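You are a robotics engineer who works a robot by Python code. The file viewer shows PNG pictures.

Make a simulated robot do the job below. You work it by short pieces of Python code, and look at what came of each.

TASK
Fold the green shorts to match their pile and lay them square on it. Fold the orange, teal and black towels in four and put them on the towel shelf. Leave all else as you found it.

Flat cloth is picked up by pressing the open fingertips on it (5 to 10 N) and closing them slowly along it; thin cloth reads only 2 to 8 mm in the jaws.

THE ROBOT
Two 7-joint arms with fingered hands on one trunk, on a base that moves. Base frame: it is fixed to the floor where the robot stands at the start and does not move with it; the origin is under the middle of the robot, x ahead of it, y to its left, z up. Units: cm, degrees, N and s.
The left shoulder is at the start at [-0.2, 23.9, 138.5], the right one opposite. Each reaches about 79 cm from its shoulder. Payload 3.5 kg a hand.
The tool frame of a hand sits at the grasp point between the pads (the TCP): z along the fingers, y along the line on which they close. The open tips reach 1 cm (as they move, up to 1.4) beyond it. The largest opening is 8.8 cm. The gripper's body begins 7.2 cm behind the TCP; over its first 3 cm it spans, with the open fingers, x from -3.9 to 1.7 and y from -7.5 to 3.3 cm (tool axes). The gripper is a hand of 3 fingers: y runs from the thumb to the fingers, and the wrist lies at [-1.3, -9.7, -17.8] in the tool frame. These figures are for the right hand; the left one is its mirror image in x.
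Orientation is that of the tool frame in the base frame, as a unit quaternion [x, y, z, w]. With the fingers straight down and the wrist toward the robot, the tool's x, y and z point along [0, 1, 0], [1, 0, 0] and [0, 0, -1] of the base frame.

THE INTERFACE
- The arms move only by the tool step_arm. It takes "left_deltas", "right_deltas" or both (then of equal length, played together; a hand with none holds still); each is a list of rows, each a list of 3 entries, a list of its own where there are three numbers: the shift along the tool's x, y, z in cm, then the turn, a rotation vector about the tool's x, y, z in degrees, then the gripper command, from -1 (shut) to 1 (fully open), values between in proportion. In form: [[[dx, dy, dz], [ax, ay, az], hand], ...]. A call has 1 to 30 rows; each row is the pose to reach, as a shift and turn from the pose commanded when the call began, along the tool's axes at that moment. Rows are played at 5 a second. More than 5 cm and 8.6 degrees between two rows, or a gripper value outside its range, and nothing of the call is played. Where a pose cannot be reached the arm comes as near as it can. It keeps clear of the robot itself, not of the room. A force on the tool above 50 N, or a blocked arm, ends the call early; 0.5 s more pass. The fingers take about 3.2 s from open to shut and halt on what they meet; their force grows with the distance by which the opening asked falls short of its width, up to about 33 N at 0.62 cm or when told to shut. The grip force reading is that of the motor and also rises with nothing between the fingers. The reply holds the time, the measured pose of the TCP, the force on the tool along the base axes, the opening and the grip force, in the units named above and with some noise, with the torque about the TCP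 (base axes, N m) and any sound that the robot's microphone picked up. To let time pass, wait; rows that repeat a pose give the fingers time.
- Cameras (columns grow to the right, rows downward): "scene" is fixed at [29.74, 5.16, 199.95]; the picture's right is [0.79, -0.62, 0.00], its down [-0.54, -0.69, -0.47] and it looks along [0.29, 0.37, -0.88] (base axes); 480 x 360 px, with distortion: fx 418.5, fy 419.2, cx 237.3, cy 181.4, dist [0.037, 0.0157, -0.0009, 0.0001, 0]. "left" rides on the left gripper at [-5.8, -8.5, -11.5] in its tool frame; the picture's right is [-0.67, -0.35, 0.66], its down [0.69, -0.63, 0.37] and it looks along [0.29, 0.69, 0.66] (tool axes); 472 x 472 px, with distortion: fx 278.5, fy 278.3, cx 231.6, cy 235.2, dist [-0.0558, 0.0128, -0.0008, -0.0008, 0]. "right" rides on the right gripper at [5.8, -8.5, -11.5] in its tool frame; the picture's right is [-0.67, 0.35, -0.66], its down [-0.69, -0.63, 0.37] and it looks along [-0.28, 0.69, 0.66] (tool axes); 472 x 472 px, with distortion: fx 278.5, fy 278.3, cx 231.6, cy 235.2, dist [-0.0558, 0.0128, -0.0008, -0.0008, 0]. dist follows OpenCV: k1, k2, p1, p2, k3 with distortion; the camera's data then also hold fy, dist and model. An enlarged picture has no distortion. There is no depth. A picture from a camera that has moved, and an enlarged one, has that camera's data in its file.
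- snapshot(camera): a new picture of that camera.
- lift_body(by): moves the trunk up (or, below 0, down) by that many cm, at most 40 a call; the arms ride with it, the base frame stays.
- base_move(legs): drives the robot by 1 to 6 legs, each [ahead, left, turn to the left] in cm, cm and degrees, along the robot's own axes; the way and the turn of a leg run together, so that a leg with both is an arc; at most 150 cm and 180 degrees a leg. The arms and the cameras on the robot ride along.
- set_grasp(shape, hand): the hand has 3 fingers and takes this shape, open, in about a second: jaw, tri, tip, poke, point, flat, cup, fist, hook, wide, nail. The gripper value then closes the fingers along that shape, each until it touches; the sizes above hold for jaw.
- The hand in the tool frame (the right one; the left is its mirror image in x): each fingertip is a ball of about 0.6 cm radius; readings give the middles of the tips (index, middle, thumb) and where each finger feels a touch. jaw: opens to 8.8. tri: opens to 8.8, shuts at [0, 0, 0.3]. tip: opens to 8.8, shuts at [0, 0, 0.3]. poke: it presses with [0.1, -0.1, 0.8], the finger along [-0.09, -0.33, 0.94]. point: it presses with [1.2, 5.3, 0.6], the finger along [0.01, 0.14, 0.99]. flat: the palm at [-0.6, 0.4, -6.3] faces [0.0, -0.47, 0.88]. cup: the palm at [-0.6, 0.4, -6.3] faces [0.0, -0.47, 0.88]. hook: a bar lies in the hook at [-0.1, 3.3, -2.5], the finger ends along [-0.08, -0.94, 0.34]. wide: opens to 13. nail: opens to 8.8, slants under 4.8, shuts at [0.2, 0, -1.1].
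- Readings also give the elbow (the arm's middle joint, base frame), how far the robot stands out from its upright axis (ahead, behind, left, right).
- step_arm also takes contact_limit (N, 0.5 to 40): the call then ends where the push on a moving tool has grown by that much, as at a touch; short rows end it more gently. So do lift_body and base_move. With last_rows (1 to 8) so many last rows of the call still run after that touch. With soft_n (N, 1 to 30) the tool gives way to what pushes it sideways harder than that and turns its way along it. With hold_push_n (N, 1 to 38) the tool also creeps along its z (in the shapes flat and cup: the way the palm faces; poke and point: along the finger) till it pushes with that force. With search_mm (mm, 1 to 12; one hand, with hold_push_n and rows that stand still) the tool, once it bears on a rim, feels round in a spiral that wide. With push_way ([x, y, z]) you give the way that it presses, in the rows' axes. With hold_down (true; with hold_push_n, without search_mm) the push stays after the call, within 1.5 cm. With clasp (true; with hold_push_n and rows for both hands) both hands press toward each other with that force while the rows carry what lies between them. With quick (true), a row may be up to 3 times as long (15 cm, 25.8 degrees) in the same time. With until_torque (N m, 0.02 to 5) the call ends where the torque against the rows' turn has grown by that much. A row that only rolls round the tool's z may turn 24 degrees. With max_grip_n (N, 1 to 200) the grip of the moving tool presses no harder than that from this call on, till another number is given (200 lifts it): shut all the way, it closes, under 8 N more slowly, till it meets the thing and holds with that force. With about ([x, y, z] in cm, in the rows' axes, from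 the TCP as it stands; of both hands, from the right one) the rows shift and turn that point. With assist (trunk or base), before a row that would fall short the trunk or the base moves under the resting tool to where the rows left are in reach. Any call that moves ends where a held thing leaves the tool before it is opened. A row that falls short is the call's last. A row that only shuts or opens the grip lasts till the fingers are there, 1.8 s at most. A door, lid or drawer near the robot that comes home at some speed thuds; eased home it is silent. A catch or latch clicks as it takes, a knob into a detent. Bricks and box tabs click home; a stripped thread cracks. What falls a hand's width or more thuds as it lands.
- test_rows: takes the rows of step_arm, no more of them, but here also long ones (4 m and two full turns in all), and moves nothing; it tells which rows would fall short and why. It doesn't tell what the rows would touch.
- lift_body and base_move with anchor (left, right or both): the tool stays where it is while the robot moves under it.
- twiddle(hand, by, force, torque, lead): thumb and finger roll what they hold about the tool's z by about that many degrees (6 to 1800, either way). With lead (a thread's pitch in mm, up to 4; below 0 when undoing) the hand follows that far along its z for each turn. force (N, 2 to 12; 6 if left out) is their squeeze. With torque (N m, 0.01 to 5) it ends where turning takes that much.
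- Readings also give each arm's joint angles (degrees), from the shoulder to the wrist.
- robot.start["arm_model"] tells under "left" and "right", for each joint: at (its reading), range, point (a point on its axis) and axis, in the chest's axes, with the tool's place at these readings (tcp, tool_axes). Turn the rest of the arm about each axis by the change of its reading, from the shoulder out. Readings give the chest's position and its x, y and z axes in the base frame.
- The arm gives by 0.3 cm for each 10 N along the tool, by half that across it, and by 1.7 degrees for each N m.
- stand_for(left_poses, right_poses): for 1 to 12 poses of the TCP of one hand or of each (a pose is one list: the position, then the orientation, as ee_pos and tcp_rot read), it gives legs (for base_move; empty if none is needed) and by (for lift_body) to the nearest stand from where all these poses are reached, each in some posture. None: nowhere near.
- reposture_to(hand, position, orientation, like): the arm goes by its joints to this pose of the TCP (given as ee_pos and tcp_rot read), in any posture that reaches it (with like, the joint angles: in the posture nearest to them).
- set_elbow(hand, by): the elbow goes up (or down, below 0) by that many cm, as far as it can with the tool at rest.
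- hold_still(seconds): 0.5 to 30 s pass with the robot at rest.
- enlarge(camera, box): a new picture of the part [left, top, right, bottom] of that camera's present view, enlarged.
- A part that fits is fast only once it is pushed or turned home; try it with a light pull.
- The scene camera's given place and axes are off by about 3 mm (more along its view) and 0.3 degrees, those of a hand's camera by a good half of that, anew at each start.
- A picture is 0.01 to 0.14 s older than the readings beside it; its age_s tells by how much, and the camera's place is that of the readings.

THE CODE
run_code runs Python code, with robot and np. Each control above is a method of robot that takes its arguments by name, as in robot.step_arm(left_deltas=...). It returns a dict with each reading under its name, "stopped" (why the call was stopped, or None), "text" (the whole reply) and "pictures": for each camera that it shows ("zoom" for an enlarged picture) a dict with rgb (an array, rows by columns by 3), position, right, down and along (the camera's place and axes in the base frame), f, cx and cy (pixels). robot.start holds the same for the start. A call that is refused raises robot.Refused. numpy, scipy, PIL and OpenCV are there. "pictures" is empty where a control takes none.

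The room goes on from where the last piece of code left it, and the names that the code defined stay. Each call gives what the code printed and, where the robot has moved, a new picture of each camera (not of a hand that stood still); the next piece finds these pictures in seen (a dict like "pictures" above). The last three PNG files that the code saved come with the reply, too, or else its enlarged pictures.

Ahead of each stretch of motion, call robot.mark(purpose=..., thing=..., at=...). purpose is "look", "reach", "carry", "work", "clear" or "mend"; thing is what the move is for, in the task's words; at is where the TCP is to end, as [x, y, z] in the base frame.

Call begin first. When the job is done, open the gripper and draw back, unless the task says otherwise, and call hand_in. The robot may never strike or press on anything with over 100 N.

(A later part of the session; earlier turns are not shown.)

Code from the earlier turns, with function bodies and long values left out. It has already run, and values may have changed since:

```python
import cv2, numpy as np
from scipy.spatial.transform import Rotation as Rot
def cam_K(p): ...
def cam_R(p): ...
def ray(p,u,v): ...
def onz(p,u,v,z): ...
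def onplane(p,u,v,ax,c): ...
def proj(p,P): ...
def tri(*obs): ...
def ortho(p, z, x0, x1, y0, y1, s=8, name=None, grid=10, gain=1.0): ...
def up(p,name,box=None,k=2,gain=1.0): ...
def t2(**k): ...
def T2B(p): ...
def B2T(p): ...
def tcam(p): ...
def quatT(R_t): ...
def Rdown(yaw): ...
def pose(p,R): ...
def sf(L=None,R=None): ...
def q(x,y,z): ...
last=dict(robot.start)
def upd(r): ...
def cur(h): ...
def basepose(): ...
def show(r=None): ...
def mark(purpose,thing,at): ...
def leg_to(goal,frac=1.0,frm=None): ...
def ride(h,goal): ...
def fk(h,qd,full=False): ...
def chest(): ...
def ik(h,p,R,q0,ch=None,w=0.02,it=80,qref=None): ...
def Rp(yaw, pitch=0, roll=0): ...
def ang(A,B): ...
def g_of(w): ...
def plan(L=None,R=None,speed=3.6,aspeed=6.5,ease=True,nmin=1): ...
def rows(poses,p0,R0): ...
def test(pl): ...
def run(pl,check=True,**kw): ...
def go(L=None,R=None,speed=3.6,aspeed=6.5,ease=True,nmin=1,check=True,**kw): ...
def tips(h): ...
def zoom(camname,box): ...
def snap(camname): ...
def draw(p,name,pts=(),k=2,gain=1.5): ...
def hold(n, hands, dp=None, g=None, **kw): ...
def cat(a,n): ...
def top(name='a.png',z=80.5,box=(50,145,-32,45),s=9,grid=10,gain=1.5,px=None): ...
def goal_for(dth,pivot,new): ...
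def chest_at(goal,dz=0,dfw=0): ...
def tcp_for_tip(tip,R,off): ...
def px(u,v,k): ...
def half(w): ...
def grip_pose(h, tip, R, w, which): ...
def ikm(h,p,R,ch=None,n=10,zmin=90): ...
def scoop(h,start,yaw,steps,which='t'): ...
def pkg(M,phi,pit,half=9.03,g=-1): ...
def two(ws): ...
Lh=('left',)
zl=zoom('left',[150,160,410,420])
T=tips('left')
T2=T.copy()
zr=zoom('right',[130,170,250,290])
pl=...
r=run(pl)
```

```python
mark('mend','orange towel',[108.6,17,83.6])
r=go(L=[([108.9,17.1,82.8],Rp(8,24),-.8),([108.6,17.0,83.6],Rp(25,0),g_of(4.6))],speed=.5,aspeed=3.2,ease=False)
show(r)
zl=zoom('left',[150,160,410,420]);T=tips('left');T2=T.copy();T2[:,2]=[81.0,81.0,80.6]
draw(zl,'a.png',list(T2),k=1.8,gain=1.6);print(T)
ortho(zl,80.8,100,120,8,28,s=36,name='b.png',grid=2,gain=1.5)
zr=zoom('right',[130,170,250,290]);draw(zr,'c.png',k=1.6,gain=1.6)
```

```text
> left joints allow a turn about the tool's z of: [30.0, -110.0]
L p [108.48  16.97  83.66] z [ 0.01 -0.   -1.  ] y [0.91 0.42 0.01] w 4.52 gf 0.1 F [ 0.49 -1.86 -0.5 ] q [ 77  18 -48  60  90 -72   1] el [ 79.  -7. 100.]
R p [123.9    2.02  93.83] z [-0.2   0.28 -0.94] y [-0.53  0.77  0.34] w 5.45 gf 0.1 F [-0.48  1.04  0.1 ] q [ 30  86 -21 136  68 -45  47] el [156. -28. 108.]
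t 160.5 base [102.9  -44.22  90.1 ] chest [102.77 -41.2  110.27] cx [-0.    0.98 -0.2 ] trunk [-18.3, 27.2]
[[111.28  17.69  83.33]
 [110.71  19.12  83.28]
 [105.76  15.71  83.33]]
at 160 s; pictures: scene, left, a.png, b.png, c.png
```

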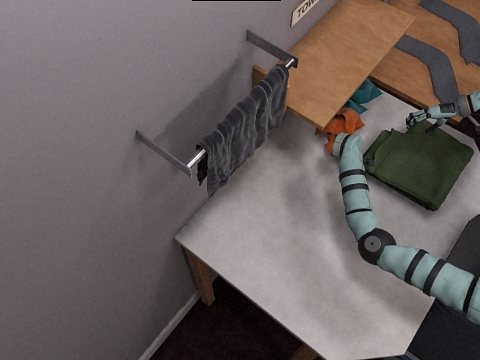

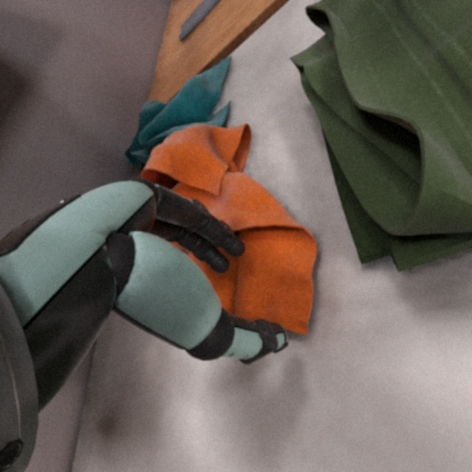

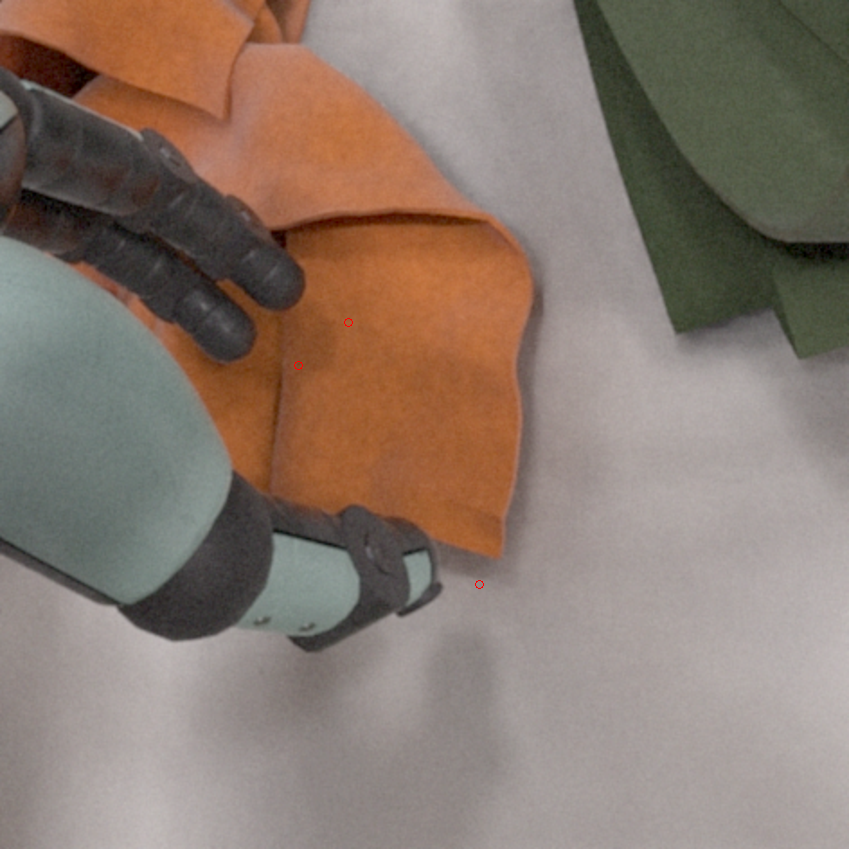

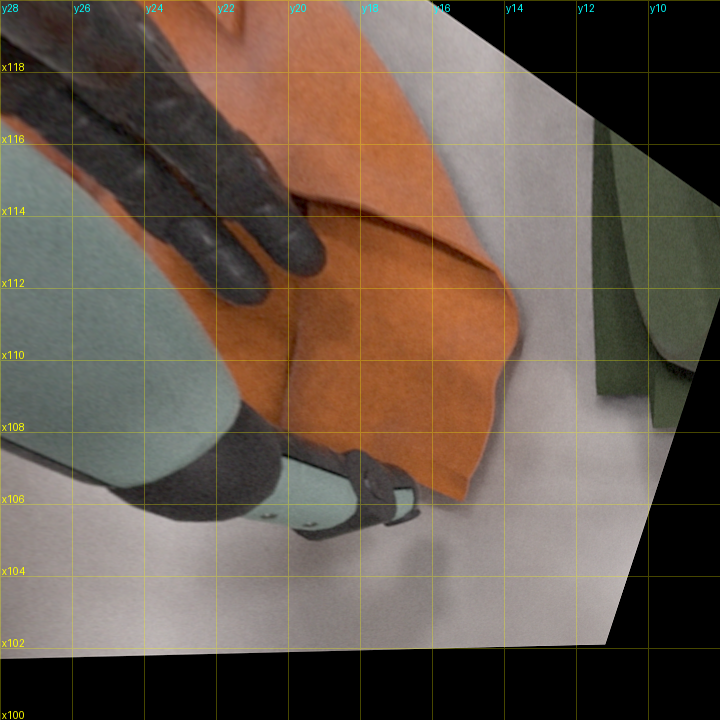

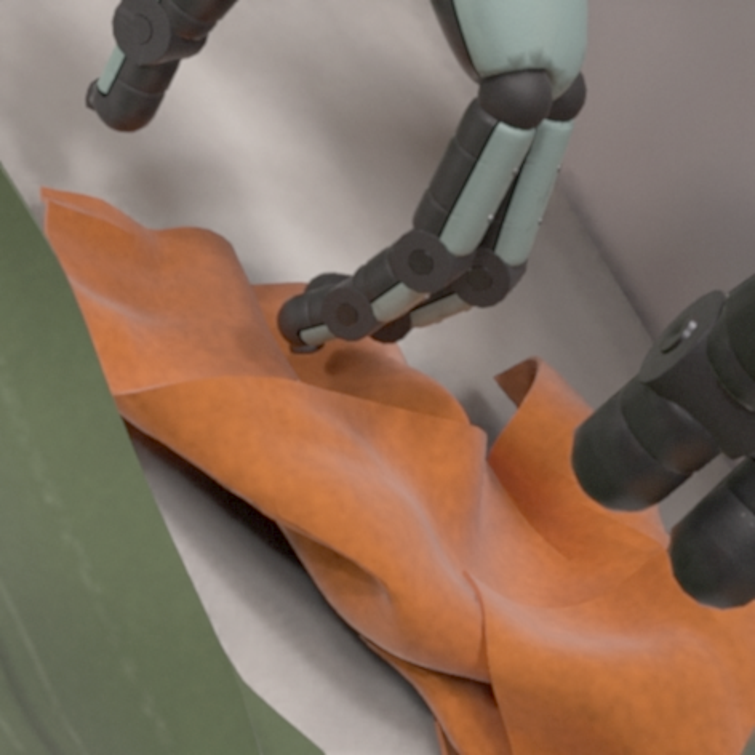

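```python
mark('mend','orange towel',[110,16.8,81])
r=go(L=[([110,16.8,83],Rp(14,3),g_of(3.8)),([110,16.8,81.3],Rp(14,3),g_of(3.8))],speed=1.0,nmin=5)
r=run(cat(hold(1,Lh,[0,0,-.3]),7),hold_push_n=8);show(r);print(tips('left'));print([l for l in r['text'].split('\n') if 'touch' in l or 'mean' in l])
draw(zoom('left',[150,160,370,380]),'a.png',k=1.5,gain=1.6)
zr=zoom('right',[130,170,250,290]);draw(zr,'c.png',k=1.6,gain=1.6)
```

```text
> left joints allow a turn about the tool's z of: [10.0, -120.0]
> left joints allow a turn about the tool's z of: [10.0, -120.0]
L p [110.09  16.79  81.16] z [ 0.04  0.01 -1.  ] y [0.97 0.24 0.04] w 3.83 gf 0.0 F [ 0.03 -0.73  7.8 ] q [ 77  12 -44  47  97 -71 -21] el [82. -8. 99.]
R p [123.9    1.98  93.84] z [-0.2   0.28 -0.94] y [-0.53  0.77  0.34] w 5.45 gf 0.1 F [-0.01  0.41  0.3 ] q [ 30  86 -21 136  68 -45  47] el [156. -28. 108.]
t 163.7 base [102.9  -44.22  90.1 ] chest [102.77 -41.28 110.28] cx [-0.    0.98 -0.2 ] trunk [-18.3, 27.2]
[[112.62  16.86  80.98]
 [112.27  18.19  80.97]
 [107.67  16.23  80.8 ]]
['left_mean force: [-0.03, -0.97, 8.06]', 'right_mean force: [-0.12, 0.41, 0.36]']
at 164 s; pictures: scene, left, a.png, c.png
```

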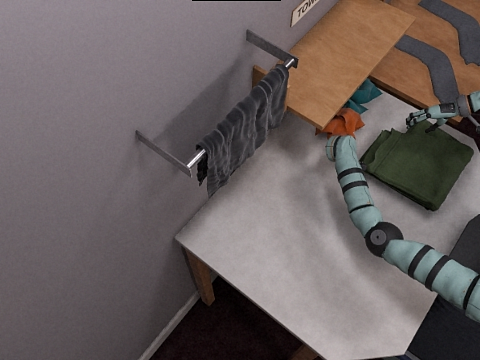

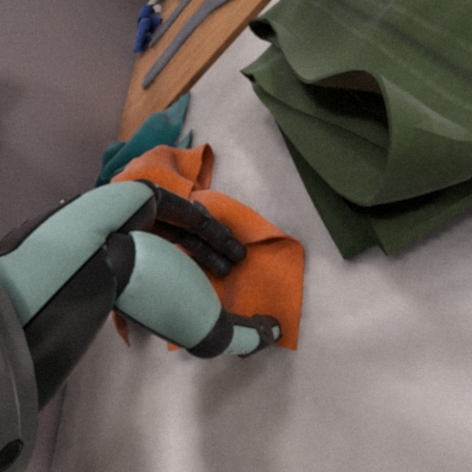

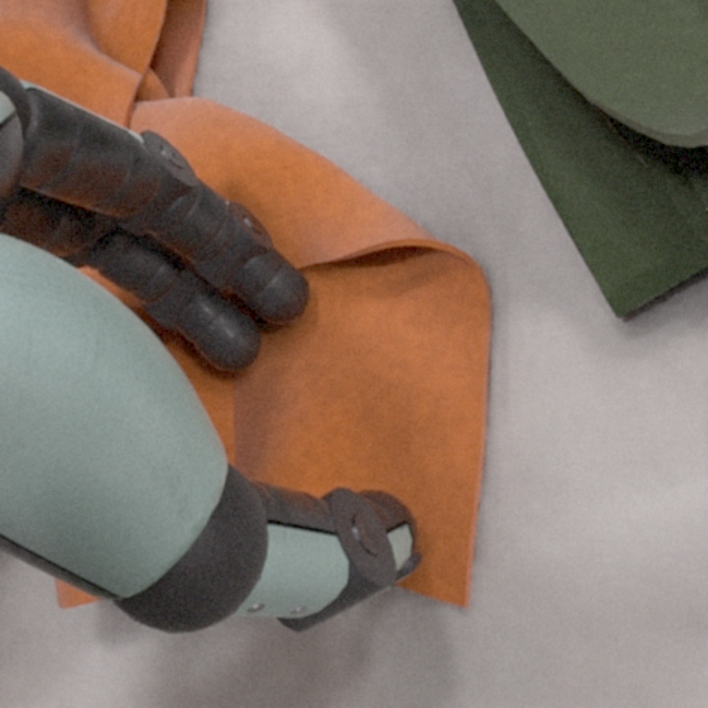

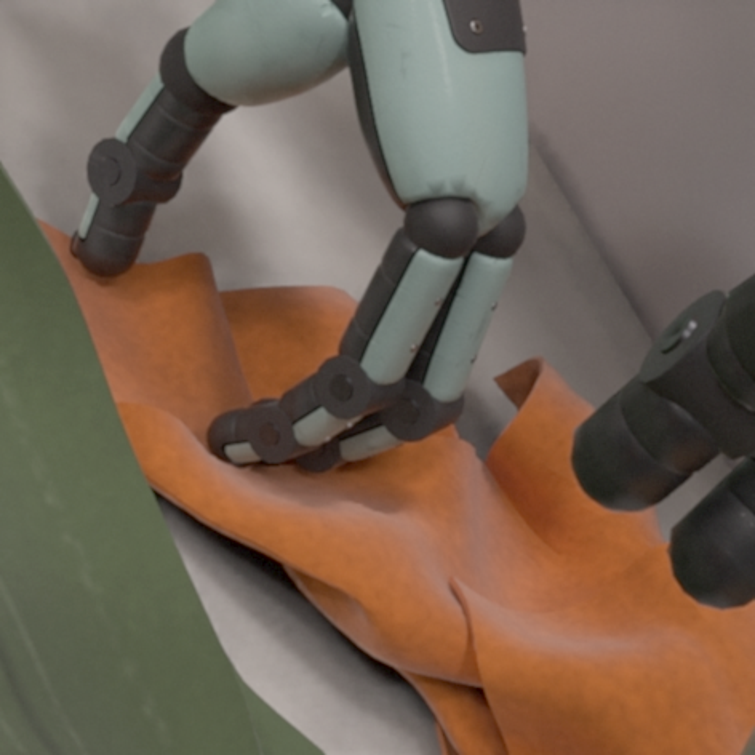

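```python
r=run(cat(hold(12,Lh,None,g=-1),3),hold_push_n=8);show(r);print(tips('left'))
draw(zoom('left',[150,160,370,380]),'a.png',k=1.5,gain=1.6)
zr=zoom('right',[130,170,250,290]);draw(zr,'c.png',k=1.6,gain=1.6)
```

```text
> left joints allow a turn about the tool's z of: [10.0, -120.0]
L p [110.08  16.8   81.03] z [ 0.05  0.01 -1.  ] y [0.97 0.24 0.05] w 0.2 gf 33.0 F [ 0.93 -0.42  9.4 ] q [ 77  12 -44  47  97 -71 -22] el [82. -8. 99.]
R p [123.87   1.97  93.87] z [-0.2   0.28 -0.94] y [-0.53  0.77  0.34] w 5.45 gf 0.1 F [-0.17 -0.27  1.2 ] q [ 30  86 -21 136  68 -45  47] el [156. -28. 108.]
t 169.8 base [102.9  -44.22  90.1 ] chest [102.73 -41.31 110.28] cx [-0.    0.98 -0.2 ] trunk [-18.3, 27.2]
[[110.87  16.35  80.88]
 [110.12  17.52  80.85]
 [110.08  16.49  81.05]]
at 171 s; pictures: scene, left, a.png, c.png
```

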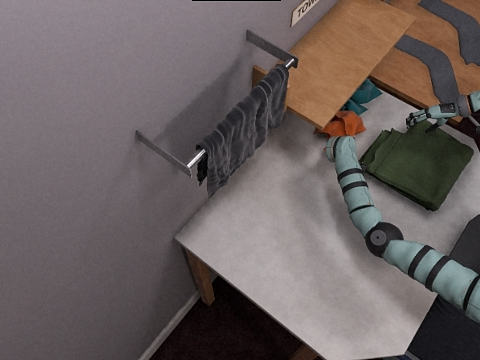

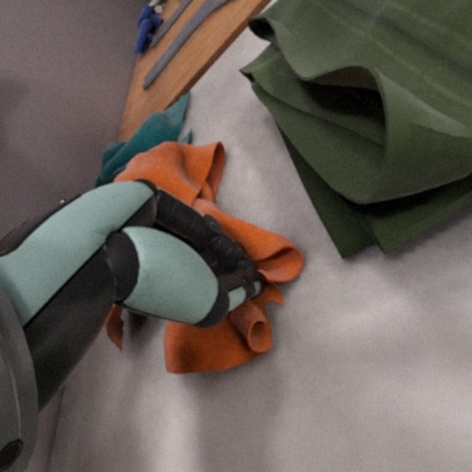

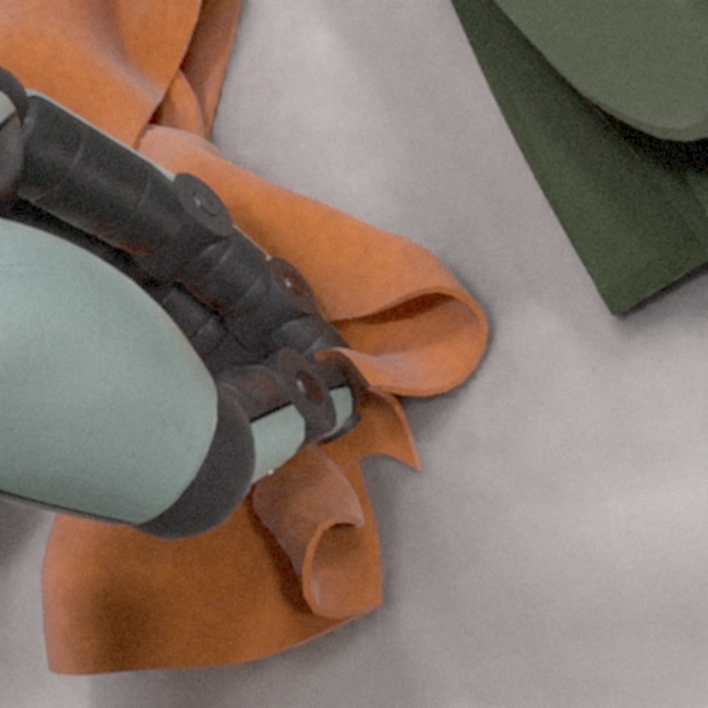

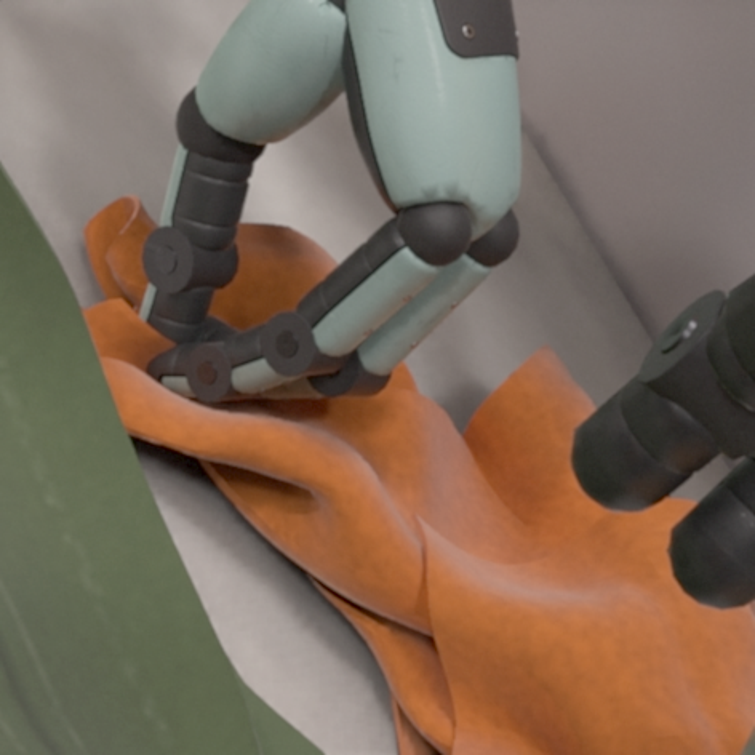

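```python
mark('carry','orange towel',[101,13,95])
r=go(L=[([108.5,16.5,84.5],Rp(16,3),-1),([101,13,95],Rp(35,10),-1)],speed=2.6);show(r)
draw(zoom('left',[150,160,410,420]),'a.png',k=1.5,gain=1.6)
```

```text
> left joints allow a turn about the tool's z of: [110.0, -100.0]
L p [101.    12.95  94.62] z [ 0.14  0.1  -0.98] y [0.81 0.56 0.17] w 0.12 gf 32.6 F [ 1.04 -1.27  0.1 ] q [ 71  40 -41  97  88 -76  27] el [ 68.  -9. 101.]
R p [123.89   2.03  93.84] z [-0.2   0.28 -0.94] y [-0.53  0.77  0.34] w 5.45 gf 0.0 F [0.14 0.58 0.3 ] q [ 30  86 -21 136  68 -45  47] el [156. -28. 108.]
t 173.0 base [102.9  -44.22  90.1 ] chest [102.73 -41.2  110.27] cx [-0.    0.98 -0.2 ] trunk [-18.3, 27.2]
at 173 s; pictures: scene, left, a.png
```

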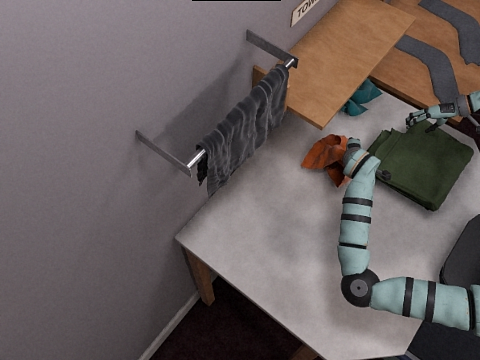

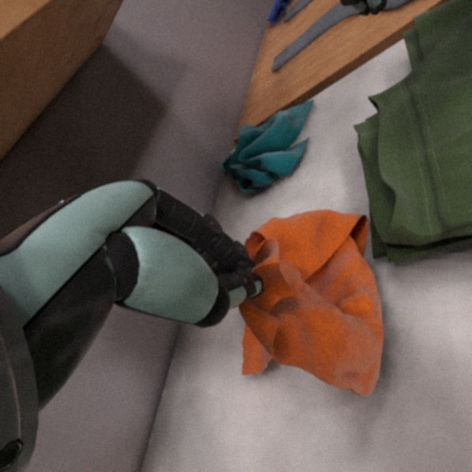

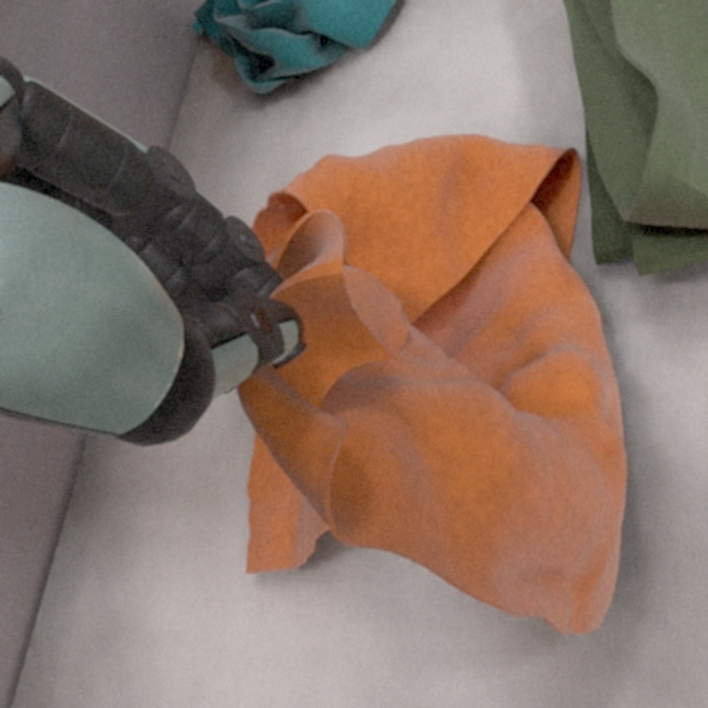

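```python
goal=[80,-52,90]
mark('carry','orange towel',[76,0,122])
r=upd(robot.base_move(legs=[leg_to(goal)]));r=upd(robot.lift_body(by=24));show(r)
r=go(L=[([76,0,122],Rp(50,25),-1)],speed=2.6);show(r)
draw(zoom('scene',[230,120,400,300]),'a.png',k=2,gain=1.5)
draw(snap('right'),'b.png',k=2,gain=1.4)
```

```text
L p [ 77.43   4.91 118.38] z [ 0.15  0.1  -0.98] y [0.8  0.57 0.18] w 0.12 gf 33.4 F [0.65 0.16 1.2 ] q [ 67  33 -47  78  92 -67  12] el [ 47. -22. 128.]
R p [100.39  -5.89 117.69] z [-0.21  0.27 -0.94] y [-0.54  0.77  0.34] w 5.45 gf 0.0 F [-0.44  0.31  0.9 ] q [ 37  77 -39 123  70 -43  38] el [131. -38. 131.]
t 178.8 base [ 79.79 -52.76  90.6 ] chest [ 79.66 -55.14 134.96] cx [-0.01  1.   -0.01] trunk [-42.2, 3.2]
> left joints allow a turn about the tool's z of: [260.0, -100.0]
L p [ 75.98  -0.11 122.23] z [ 0.26  0.32 -0.91] y [0.58 0.7  0.42] w 0.09 gf 32.7 F [0.24 0.15 0.4 ] q [ 56  42 -43 108  62 -64  48] el [ 41. -26. 126.]
R p [100.37  -5.89 117.79] z [-0.21  0.27 -0.94] y [-0.54  0.77  0.34] w 5.45 gf 0.0 F [-1.02  0.03  0.9 ] q [ 37  77 -39 123  71 -43  38] el [131. -38. 131.]
t 181.0 base [ 79.79 -52.76  90.6 ] chest [ 79.63 -55.2  134.95] cx [-0.01  1.   -0.01] trunk [-42.2, 3.2]
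at 182 s; pictures: scene, right, left, a.png, b.png
```

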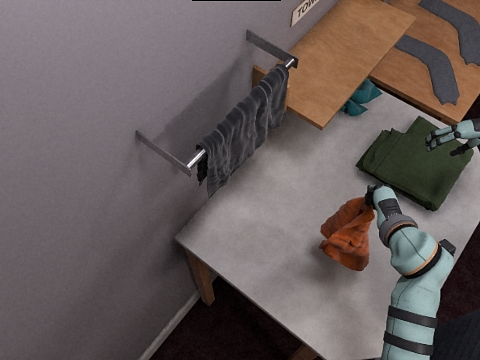

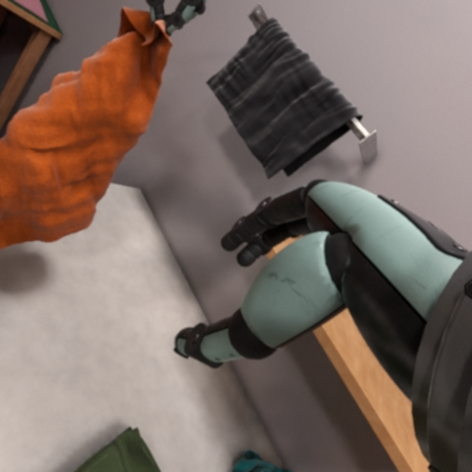

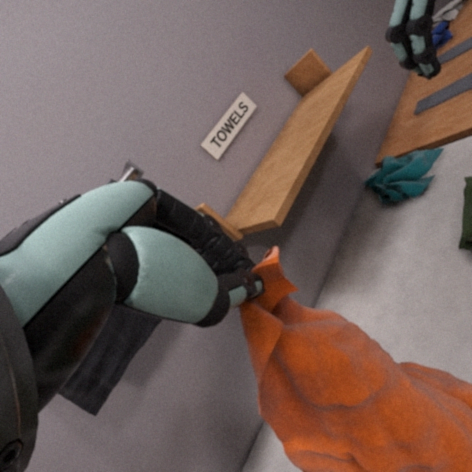

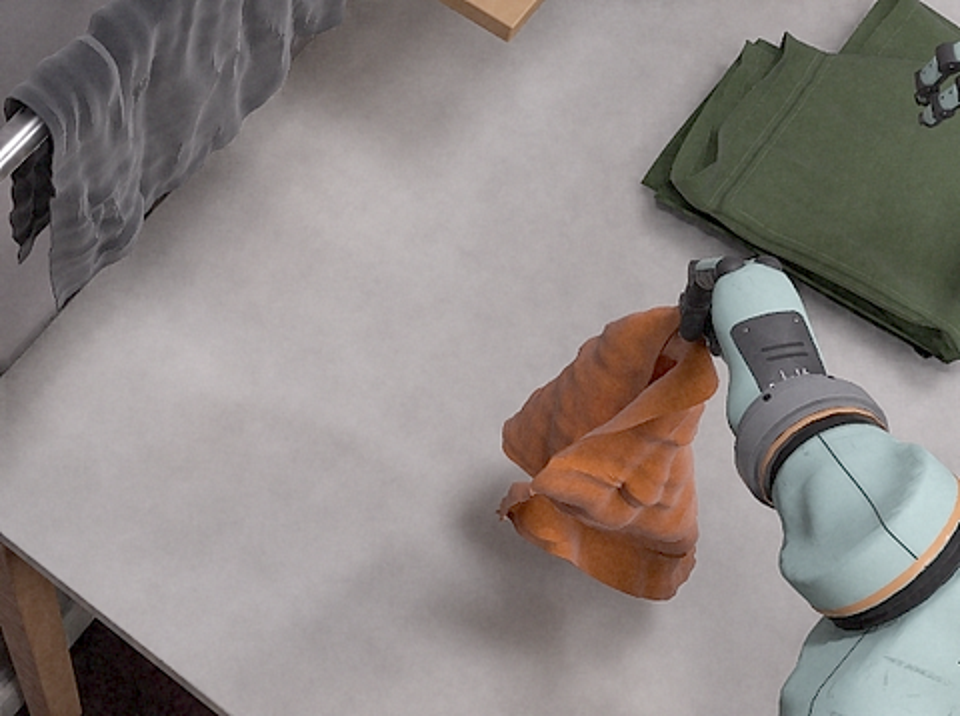

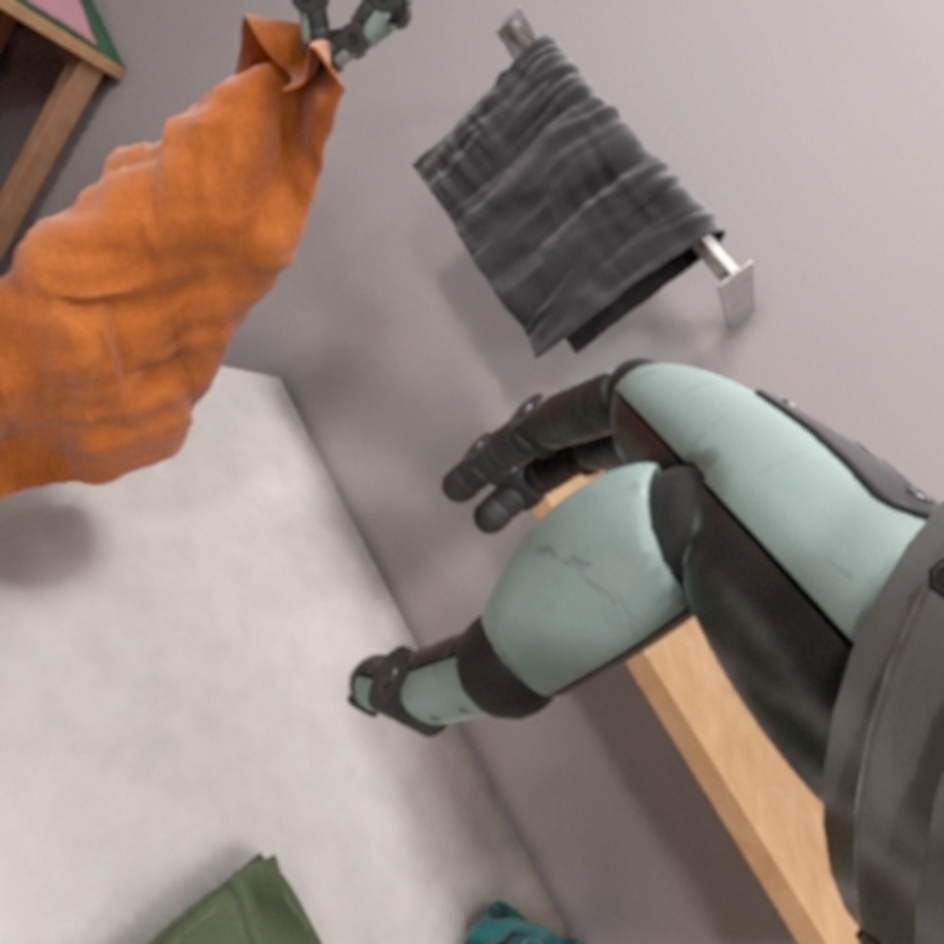

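```python
zs=zoom('scene',[310,190,385,278]);draw(zs,'a.png',k=2.2,gain=1.6)
draw(zoom('left',[220,230,472,472]),'b.png',k=1.8,gain=1.5)
draw(zoom('right',[90,0,210,120]),'c.png',k=1.6,gain=1.5)
```

```text
at 182 s; pictures: a.png, b.png, c.png
```

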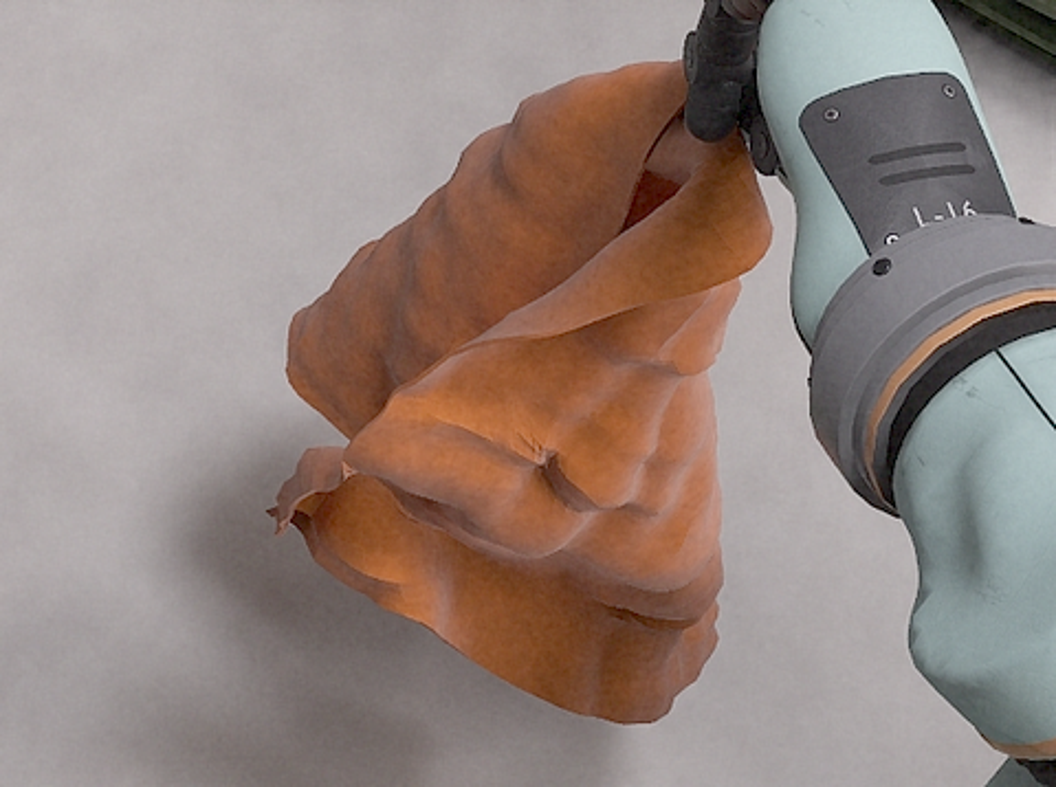

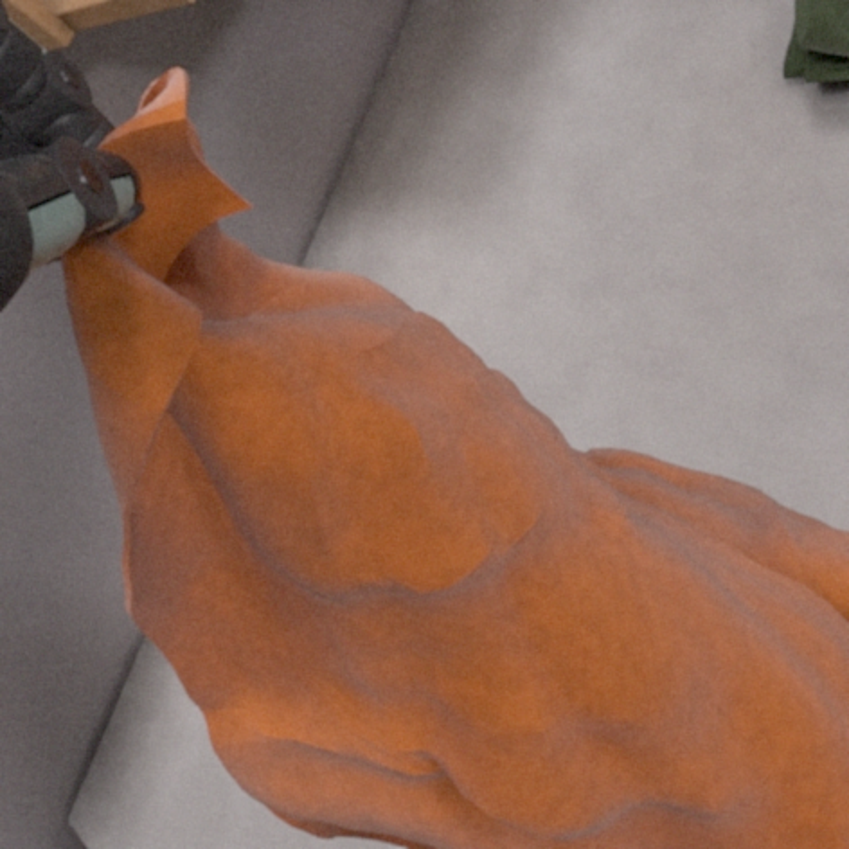

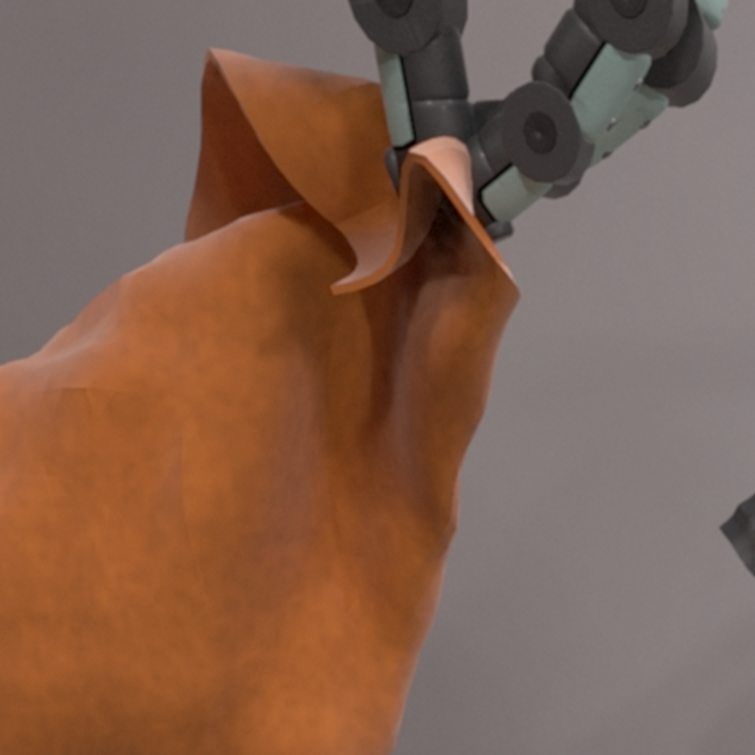

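```python
def Rzy(z,y):
    z=np.array(z,float);z/=np.linalg.norm(z);y=np.array(y,float);y=y-z*(y@z);y/=np.linalg.norm(y);return np.stack([np.cross(y,z),y,z],1)
Rside=Rzy([-1,0,-.25],[0,1,0])
pl=plan(L=[([74,-4,122.5],Rp(0,12),-1),([72,-8,123],Rp(-50,5),-1)],R=[([99,-4,108],Rp(112,12)@Rot.from_euler('y',0).as_matrix(),g_of(6)),([95,-3,99],Rside,g_of(6))],speed=3,aspeed=6)
pl=plan(L=[([72,-8,123],Rp(-50,5),-1)],R=[([95,-3,99],Rside,g_of(6))],speed=3,aspeed=6)
print(len(pl['left']),test(pl))
mark('reach','orange towel',[95,-3,99])
r=run(pl);show(r)
zs=zoom('scene',[320,190,420,300]);draw(zs,'a.png',k=2,gain=1.6)
PR=snap('right');draw(PR,'b.png',k=2,gain=1.4)
```

```text
18 every row is in reach
> left joints allow a turn about the tool's z of: [0.0, -220.0]
> right joints allow a turn about the tool's z of: [130.0, -50.0]
L p [ 72.01  -7.73 122.89] z [ 0.07 -0.06 -1.  ] y [ 0.67 -0.74  0.09] w 0.0 gf 33.5 F [ 0.55 -1.16 -0.8 ] q [  73   31  -43   68  164 -135  -30] el [ 48. -21. 132.]
R p [95.09 -2.96 99.16] z [-0.97  0.   -0.25] y [0. 1. 0.] w 6.0 gf 0.0 F [0.62 0.47 0.9 ] q [ 17  33 -25  73 138 -41  -5] el [118. -40. 111.]
t 187.1 base [ 79.78 -52.76  90.6 ] chest [ 79.6  -55.18 134.87] cx [-0.01  1.   -0.01] trunk [-42.2, 3.2]
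at 189 s; pictures: scene, right, left, a.png, b.png
```

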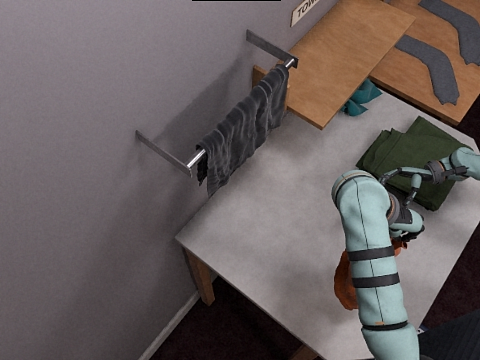

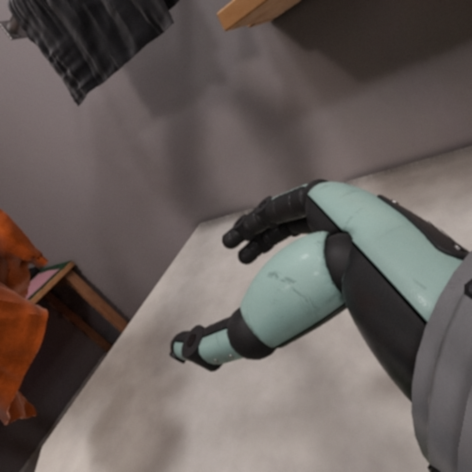

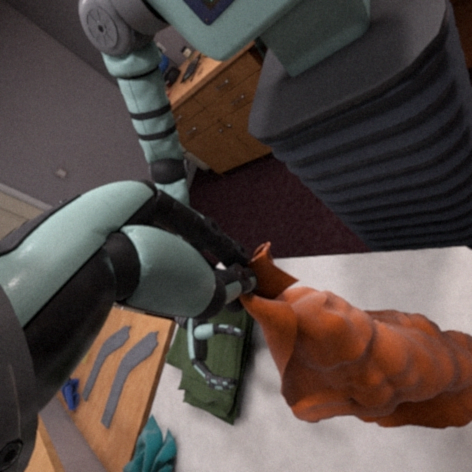

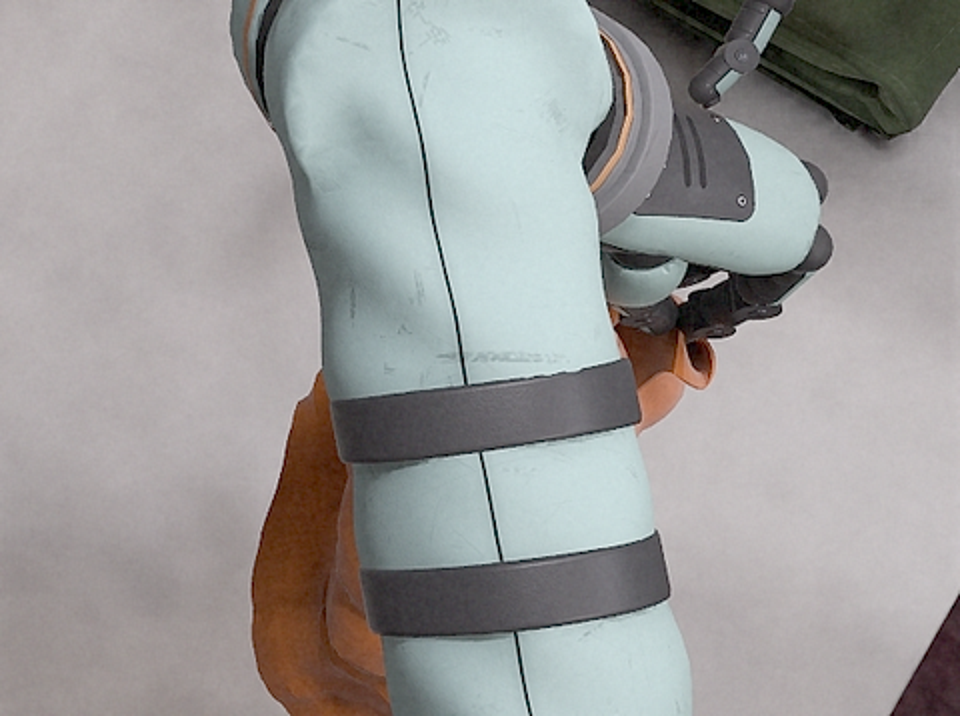

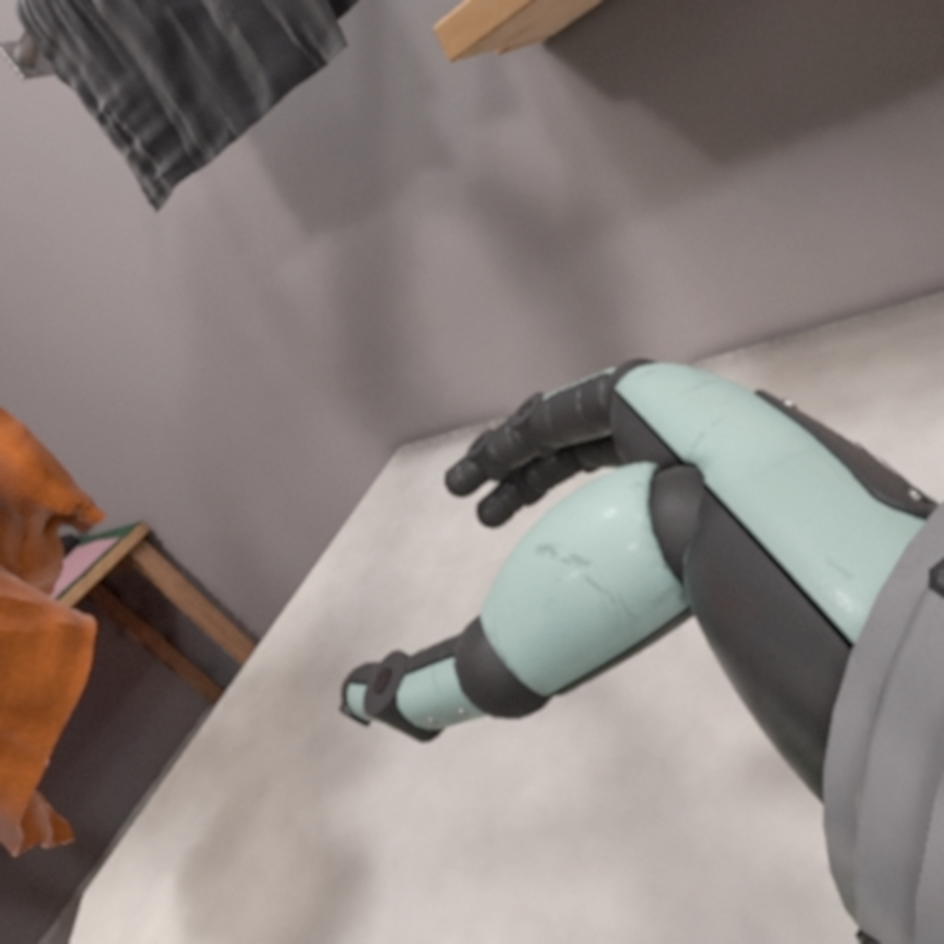

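```python
zr=zoom('right',[0,200,120,440]);draw(zr,'a.png',k=2,gain=1.4)
zl=zoom('left',[240,240,472,472]);draw(zl,'b.png',k=2,gain=1.5)
PL=snap('left')
for nm,uv in(('c1',(50,258)),('c2',(47,310)),('bottom',(36,420))):
    P=np.array([onplane(PR,*uv,0,u) for u in (64,68,72,76,80)]);print(nm,P.round(1).tolist());print('   in left zoom',(proj(zl,P)*2).round().tolist())
```

```text
c1 [[64.0, 3.6, 101.2], [68.0, 2.1, 101.8], [72.0, 0.6, 102.5], [76.0, -0.9, 103.1], [80.0, -2.3, 103.7]]
   in left zoom [[1057.0, 1223.0], [759.0, 986.0], [536.0, 809.0], [363.0, 671.0], [224.0, 562.0]]
c2 [[64.0, -1.4, 96.6], [68.0, -2.4, 97.7], [72.0, -3.4, 98.8], [76.0, -4.4, 99.8], [80.0, -5.4, 100.9]]
   in left zoom [[1044.0, 852.0], [796.0, 725.0], [595.0, 621.0], [428.0, 535.0], [288.0, 462.0]]
bottom [[64.0, -11.3, 88.4], [68.0, -11.3, 90.3], [72.0, -11.4, 92.2], [76.0, -11.4, 94.0], [80.0, -11.4, 95.9]]
   in left zoom [[1026.0, 427.0], [838.0, 392.0], [670.0, 360.0], [518.0, 331.0], [380.0, 305.0]]
at 195 s; pictures: a.png, b.png
```

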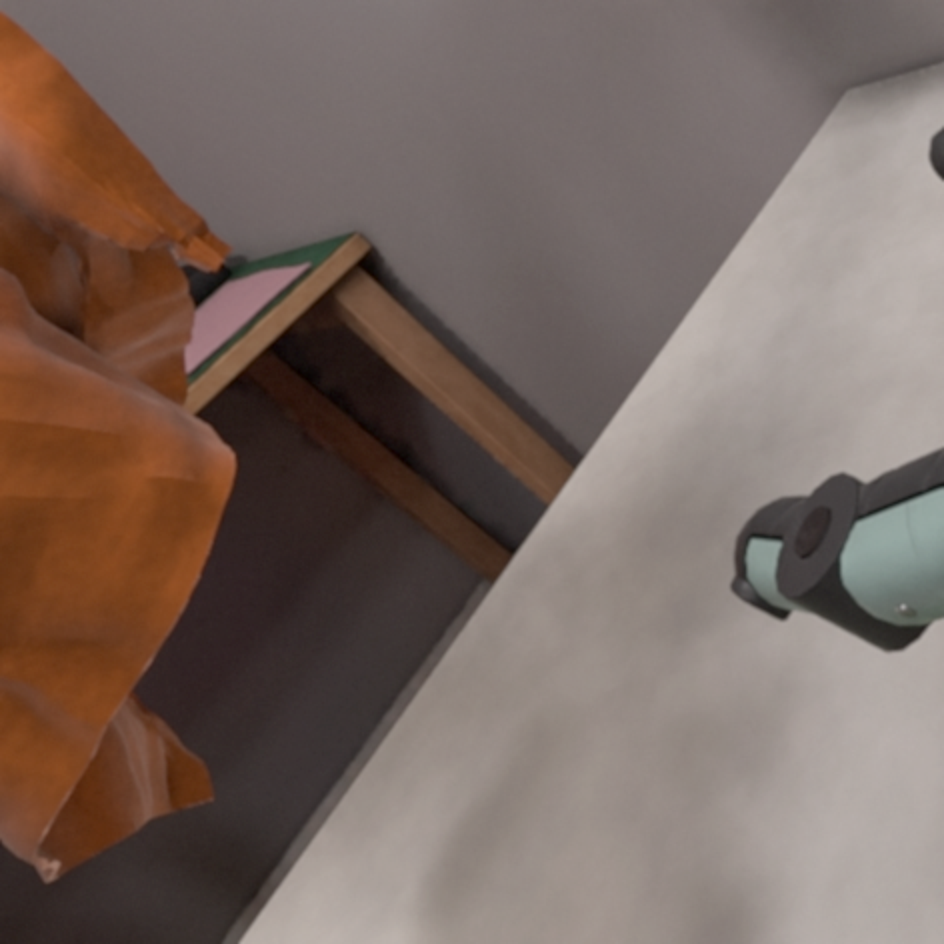

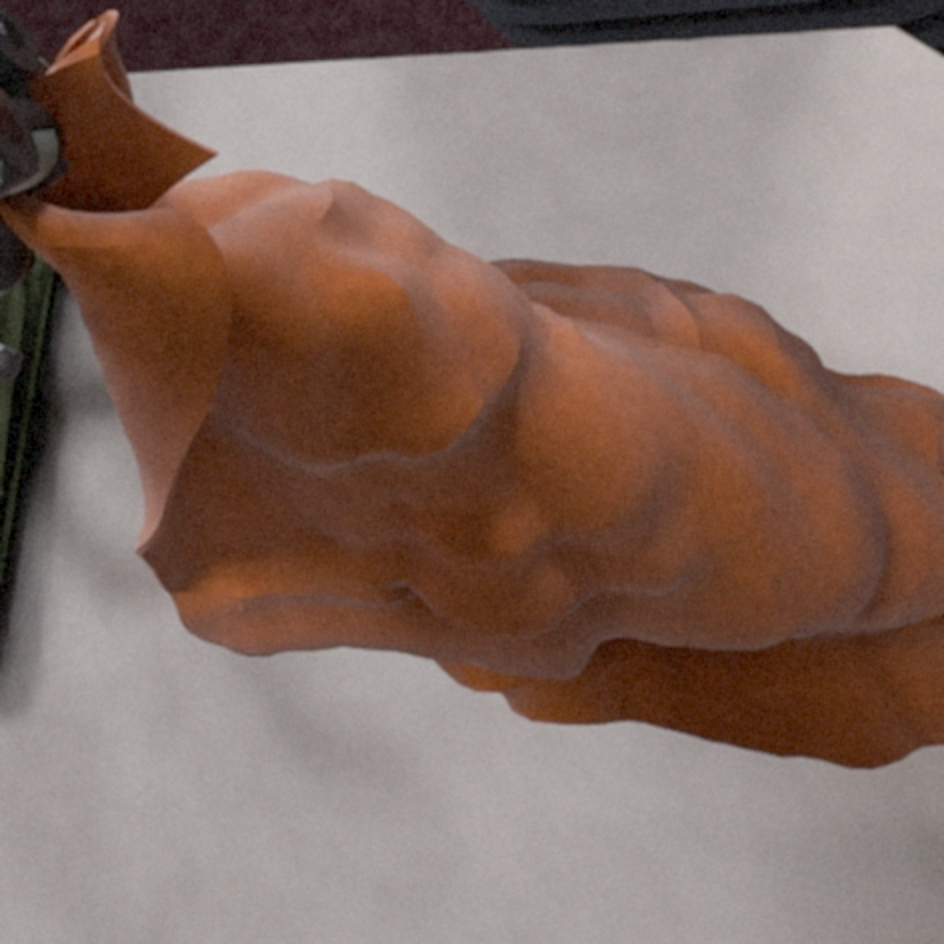

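```python
def moved(p,src,dst,dyaw):
    Rz=Rot.from_euler('z',dyaw,degrees=True).as_matrix();q=dict(p)
    q['position']=Rz@(np.array(p['position'])-src)+dst
    for k in('right','down','along'): q[k]=Rz@np.array(p[k])
    return q
def upright(p,target,name,f=900,size=(800,900),gain=1.5,pts=()):
    o=np.array(p['position']);a=np.array(target,float)-o;a/=np.linalg.norm(a);r_=np.cross(a,[0,0,1.]);r_/=np.linalg.norm(r_);d=np.cross(a,r_)
    W,H=size;X,Y=np.meshgrid((np.arange(W)-W/2)/f,(np.arange(H)-H/2)/f)
    P=o+a+X.reshape(-1,1)*r_+Y.reshape(-1,1)*d;uv=proj(p,P).astype(np.float32)
    im=cv2.remap(np.ascontiguousarray(p['rgb']),uv[:,0].reshape(H,W),uv[:,1].reshape(H,W),cv2.INTER_CUBIC)
    q=dict(position=o,right=r_,down=d,along=a,f=f,cx=W/2,cy=H/2,rgb=im);draw(q,name,pts,k=1,gain=gain);return q
zs_old=zoom('scene',[310,190,385,278])
for dy in (-85,-98,-110):
    zo2=moved(zs_old,np.array([75.98,-0.11,122.23]),cur('left')[0],dy)
    print(dy,'c1',tri((zo2,*px(345,465,2.2)),(zr,*px(228,260,2))),'bottom',tri((zo2,*px(270,512,2.2)),(zr,*px(50,880,2))),tri((zo2,*px(270,512,2.2)),(zr,*px(212,798,2))),'c2',tri((zo2,*px(290,370,2.2)),(zr,*px(235,460,2))))
q1=upright(zr,[72,-5,98],'a.png',f=1800,gain=1.6)
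```

```text
-85 c1 (array([ 75.48,  -2.58, 103.24]), [0.58, 0.58]) bottom (array([76.48, -8.67, 94.83]), [4.34, 4.34]) (array([76.42, -7.69, 93.65]), [3.02, 3.02]) c2 (array([ 78.45,  -5.71, 100.24]), [0.1, 0.1])
-98 c1 (array([ 76.51,  -3.1 , 103.51]), [0.79, 0.79]) bottom (array([77.07, -9.15, 95.19]), [3.82, 3.82]) (array([76.99, -8.19, 94.04]), [2.53, 2.53]) c2 (array([ 78.92,  -6.39, 100.65]), [0.52, 0.52])
-110 c1 (array([ 77.38,  -3.66, 103.78]), [1.08, 1.08]) bottom (array([77.49, -9.62, 95.56]), [3.29, 3.29]) (array([77.39, -8.68, 94.43]), [2.02, 2.02]) c2 (array([ 79.19,  -7.01, 101.03]), [1.13, 1.13])
at 198 s; pictures: a.png
```

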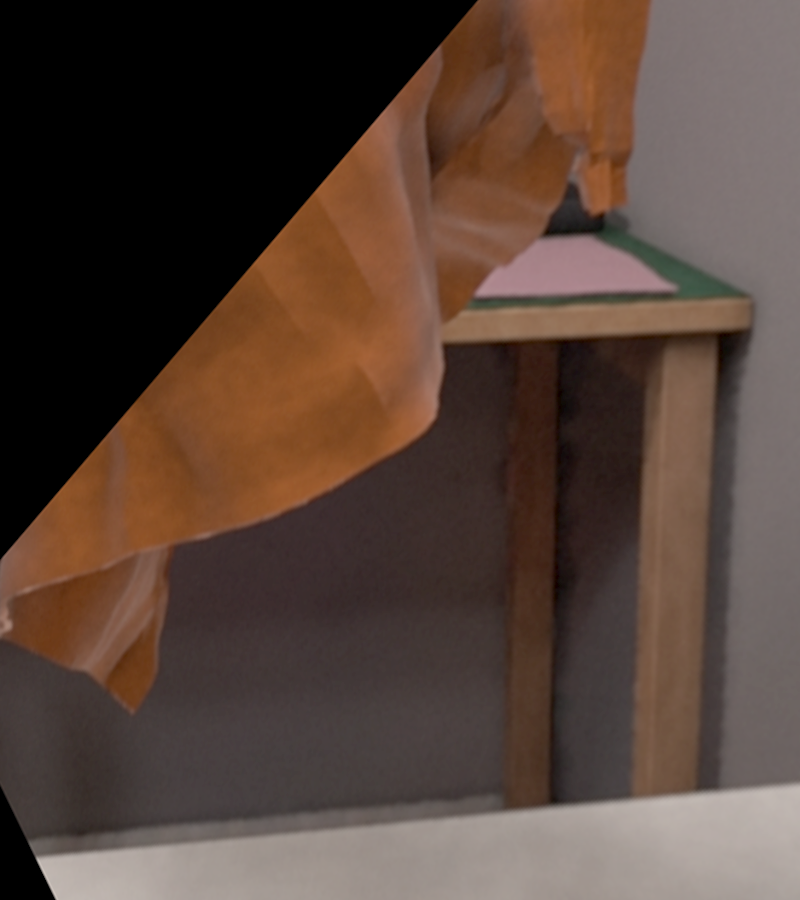

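```python
mark('reach','orange towel',[83.5,0.3,104.5])
Rs2=Rzy([-1,-.12,-.1],[-.12,1,0])
r=go(R=[([83.5,0.3,104.5],Rs2,g_of(5))],speed=2.6);show(r)
zr2=zoom('right',[0,180,220,472]);q2=upright(zr2,[74,-3,102],'a.png',f=1100,gain=1.6)
print(tips('right'))
```

```text
> right joints allow a turn about the tool's z of: [110.0, -40.0]
L p [ 71.99  -7.69 122.89] z [ 0.07 -0.06 -1.  ] y [ 0.67 -0.74  0.09] w 0.0 gf 32.7 F [ 0.3  -0.48  0.1 ] q [  73   31  -43   69  164 -135  -30] el [ 48. -21. 132.]
R p [ 83.42   0.3  104.49] z [-0.99 -0.12 -0.1 ] y [-0.12  0.99  0.  ] w 5.02 gf 0.1 F [ 0.85 -0.3   1.3 ] q [ 29  24 -31  67 139 -40  -1] el [113. -34. 112.]
t 201.1 base [ 79.79 -52.76  90.6 ] chest [ 79.56 -55.08 134.88] cx [-0.01  1.   -0.01] trunk [-42.2, 3.2]
[[ 82.69   3.39 105.  ]
 [ 82.82   3.34 103.56]
 [ 83.54  -2.92 104.46]]
at 202 s; pictures: scene, right, a.png
```

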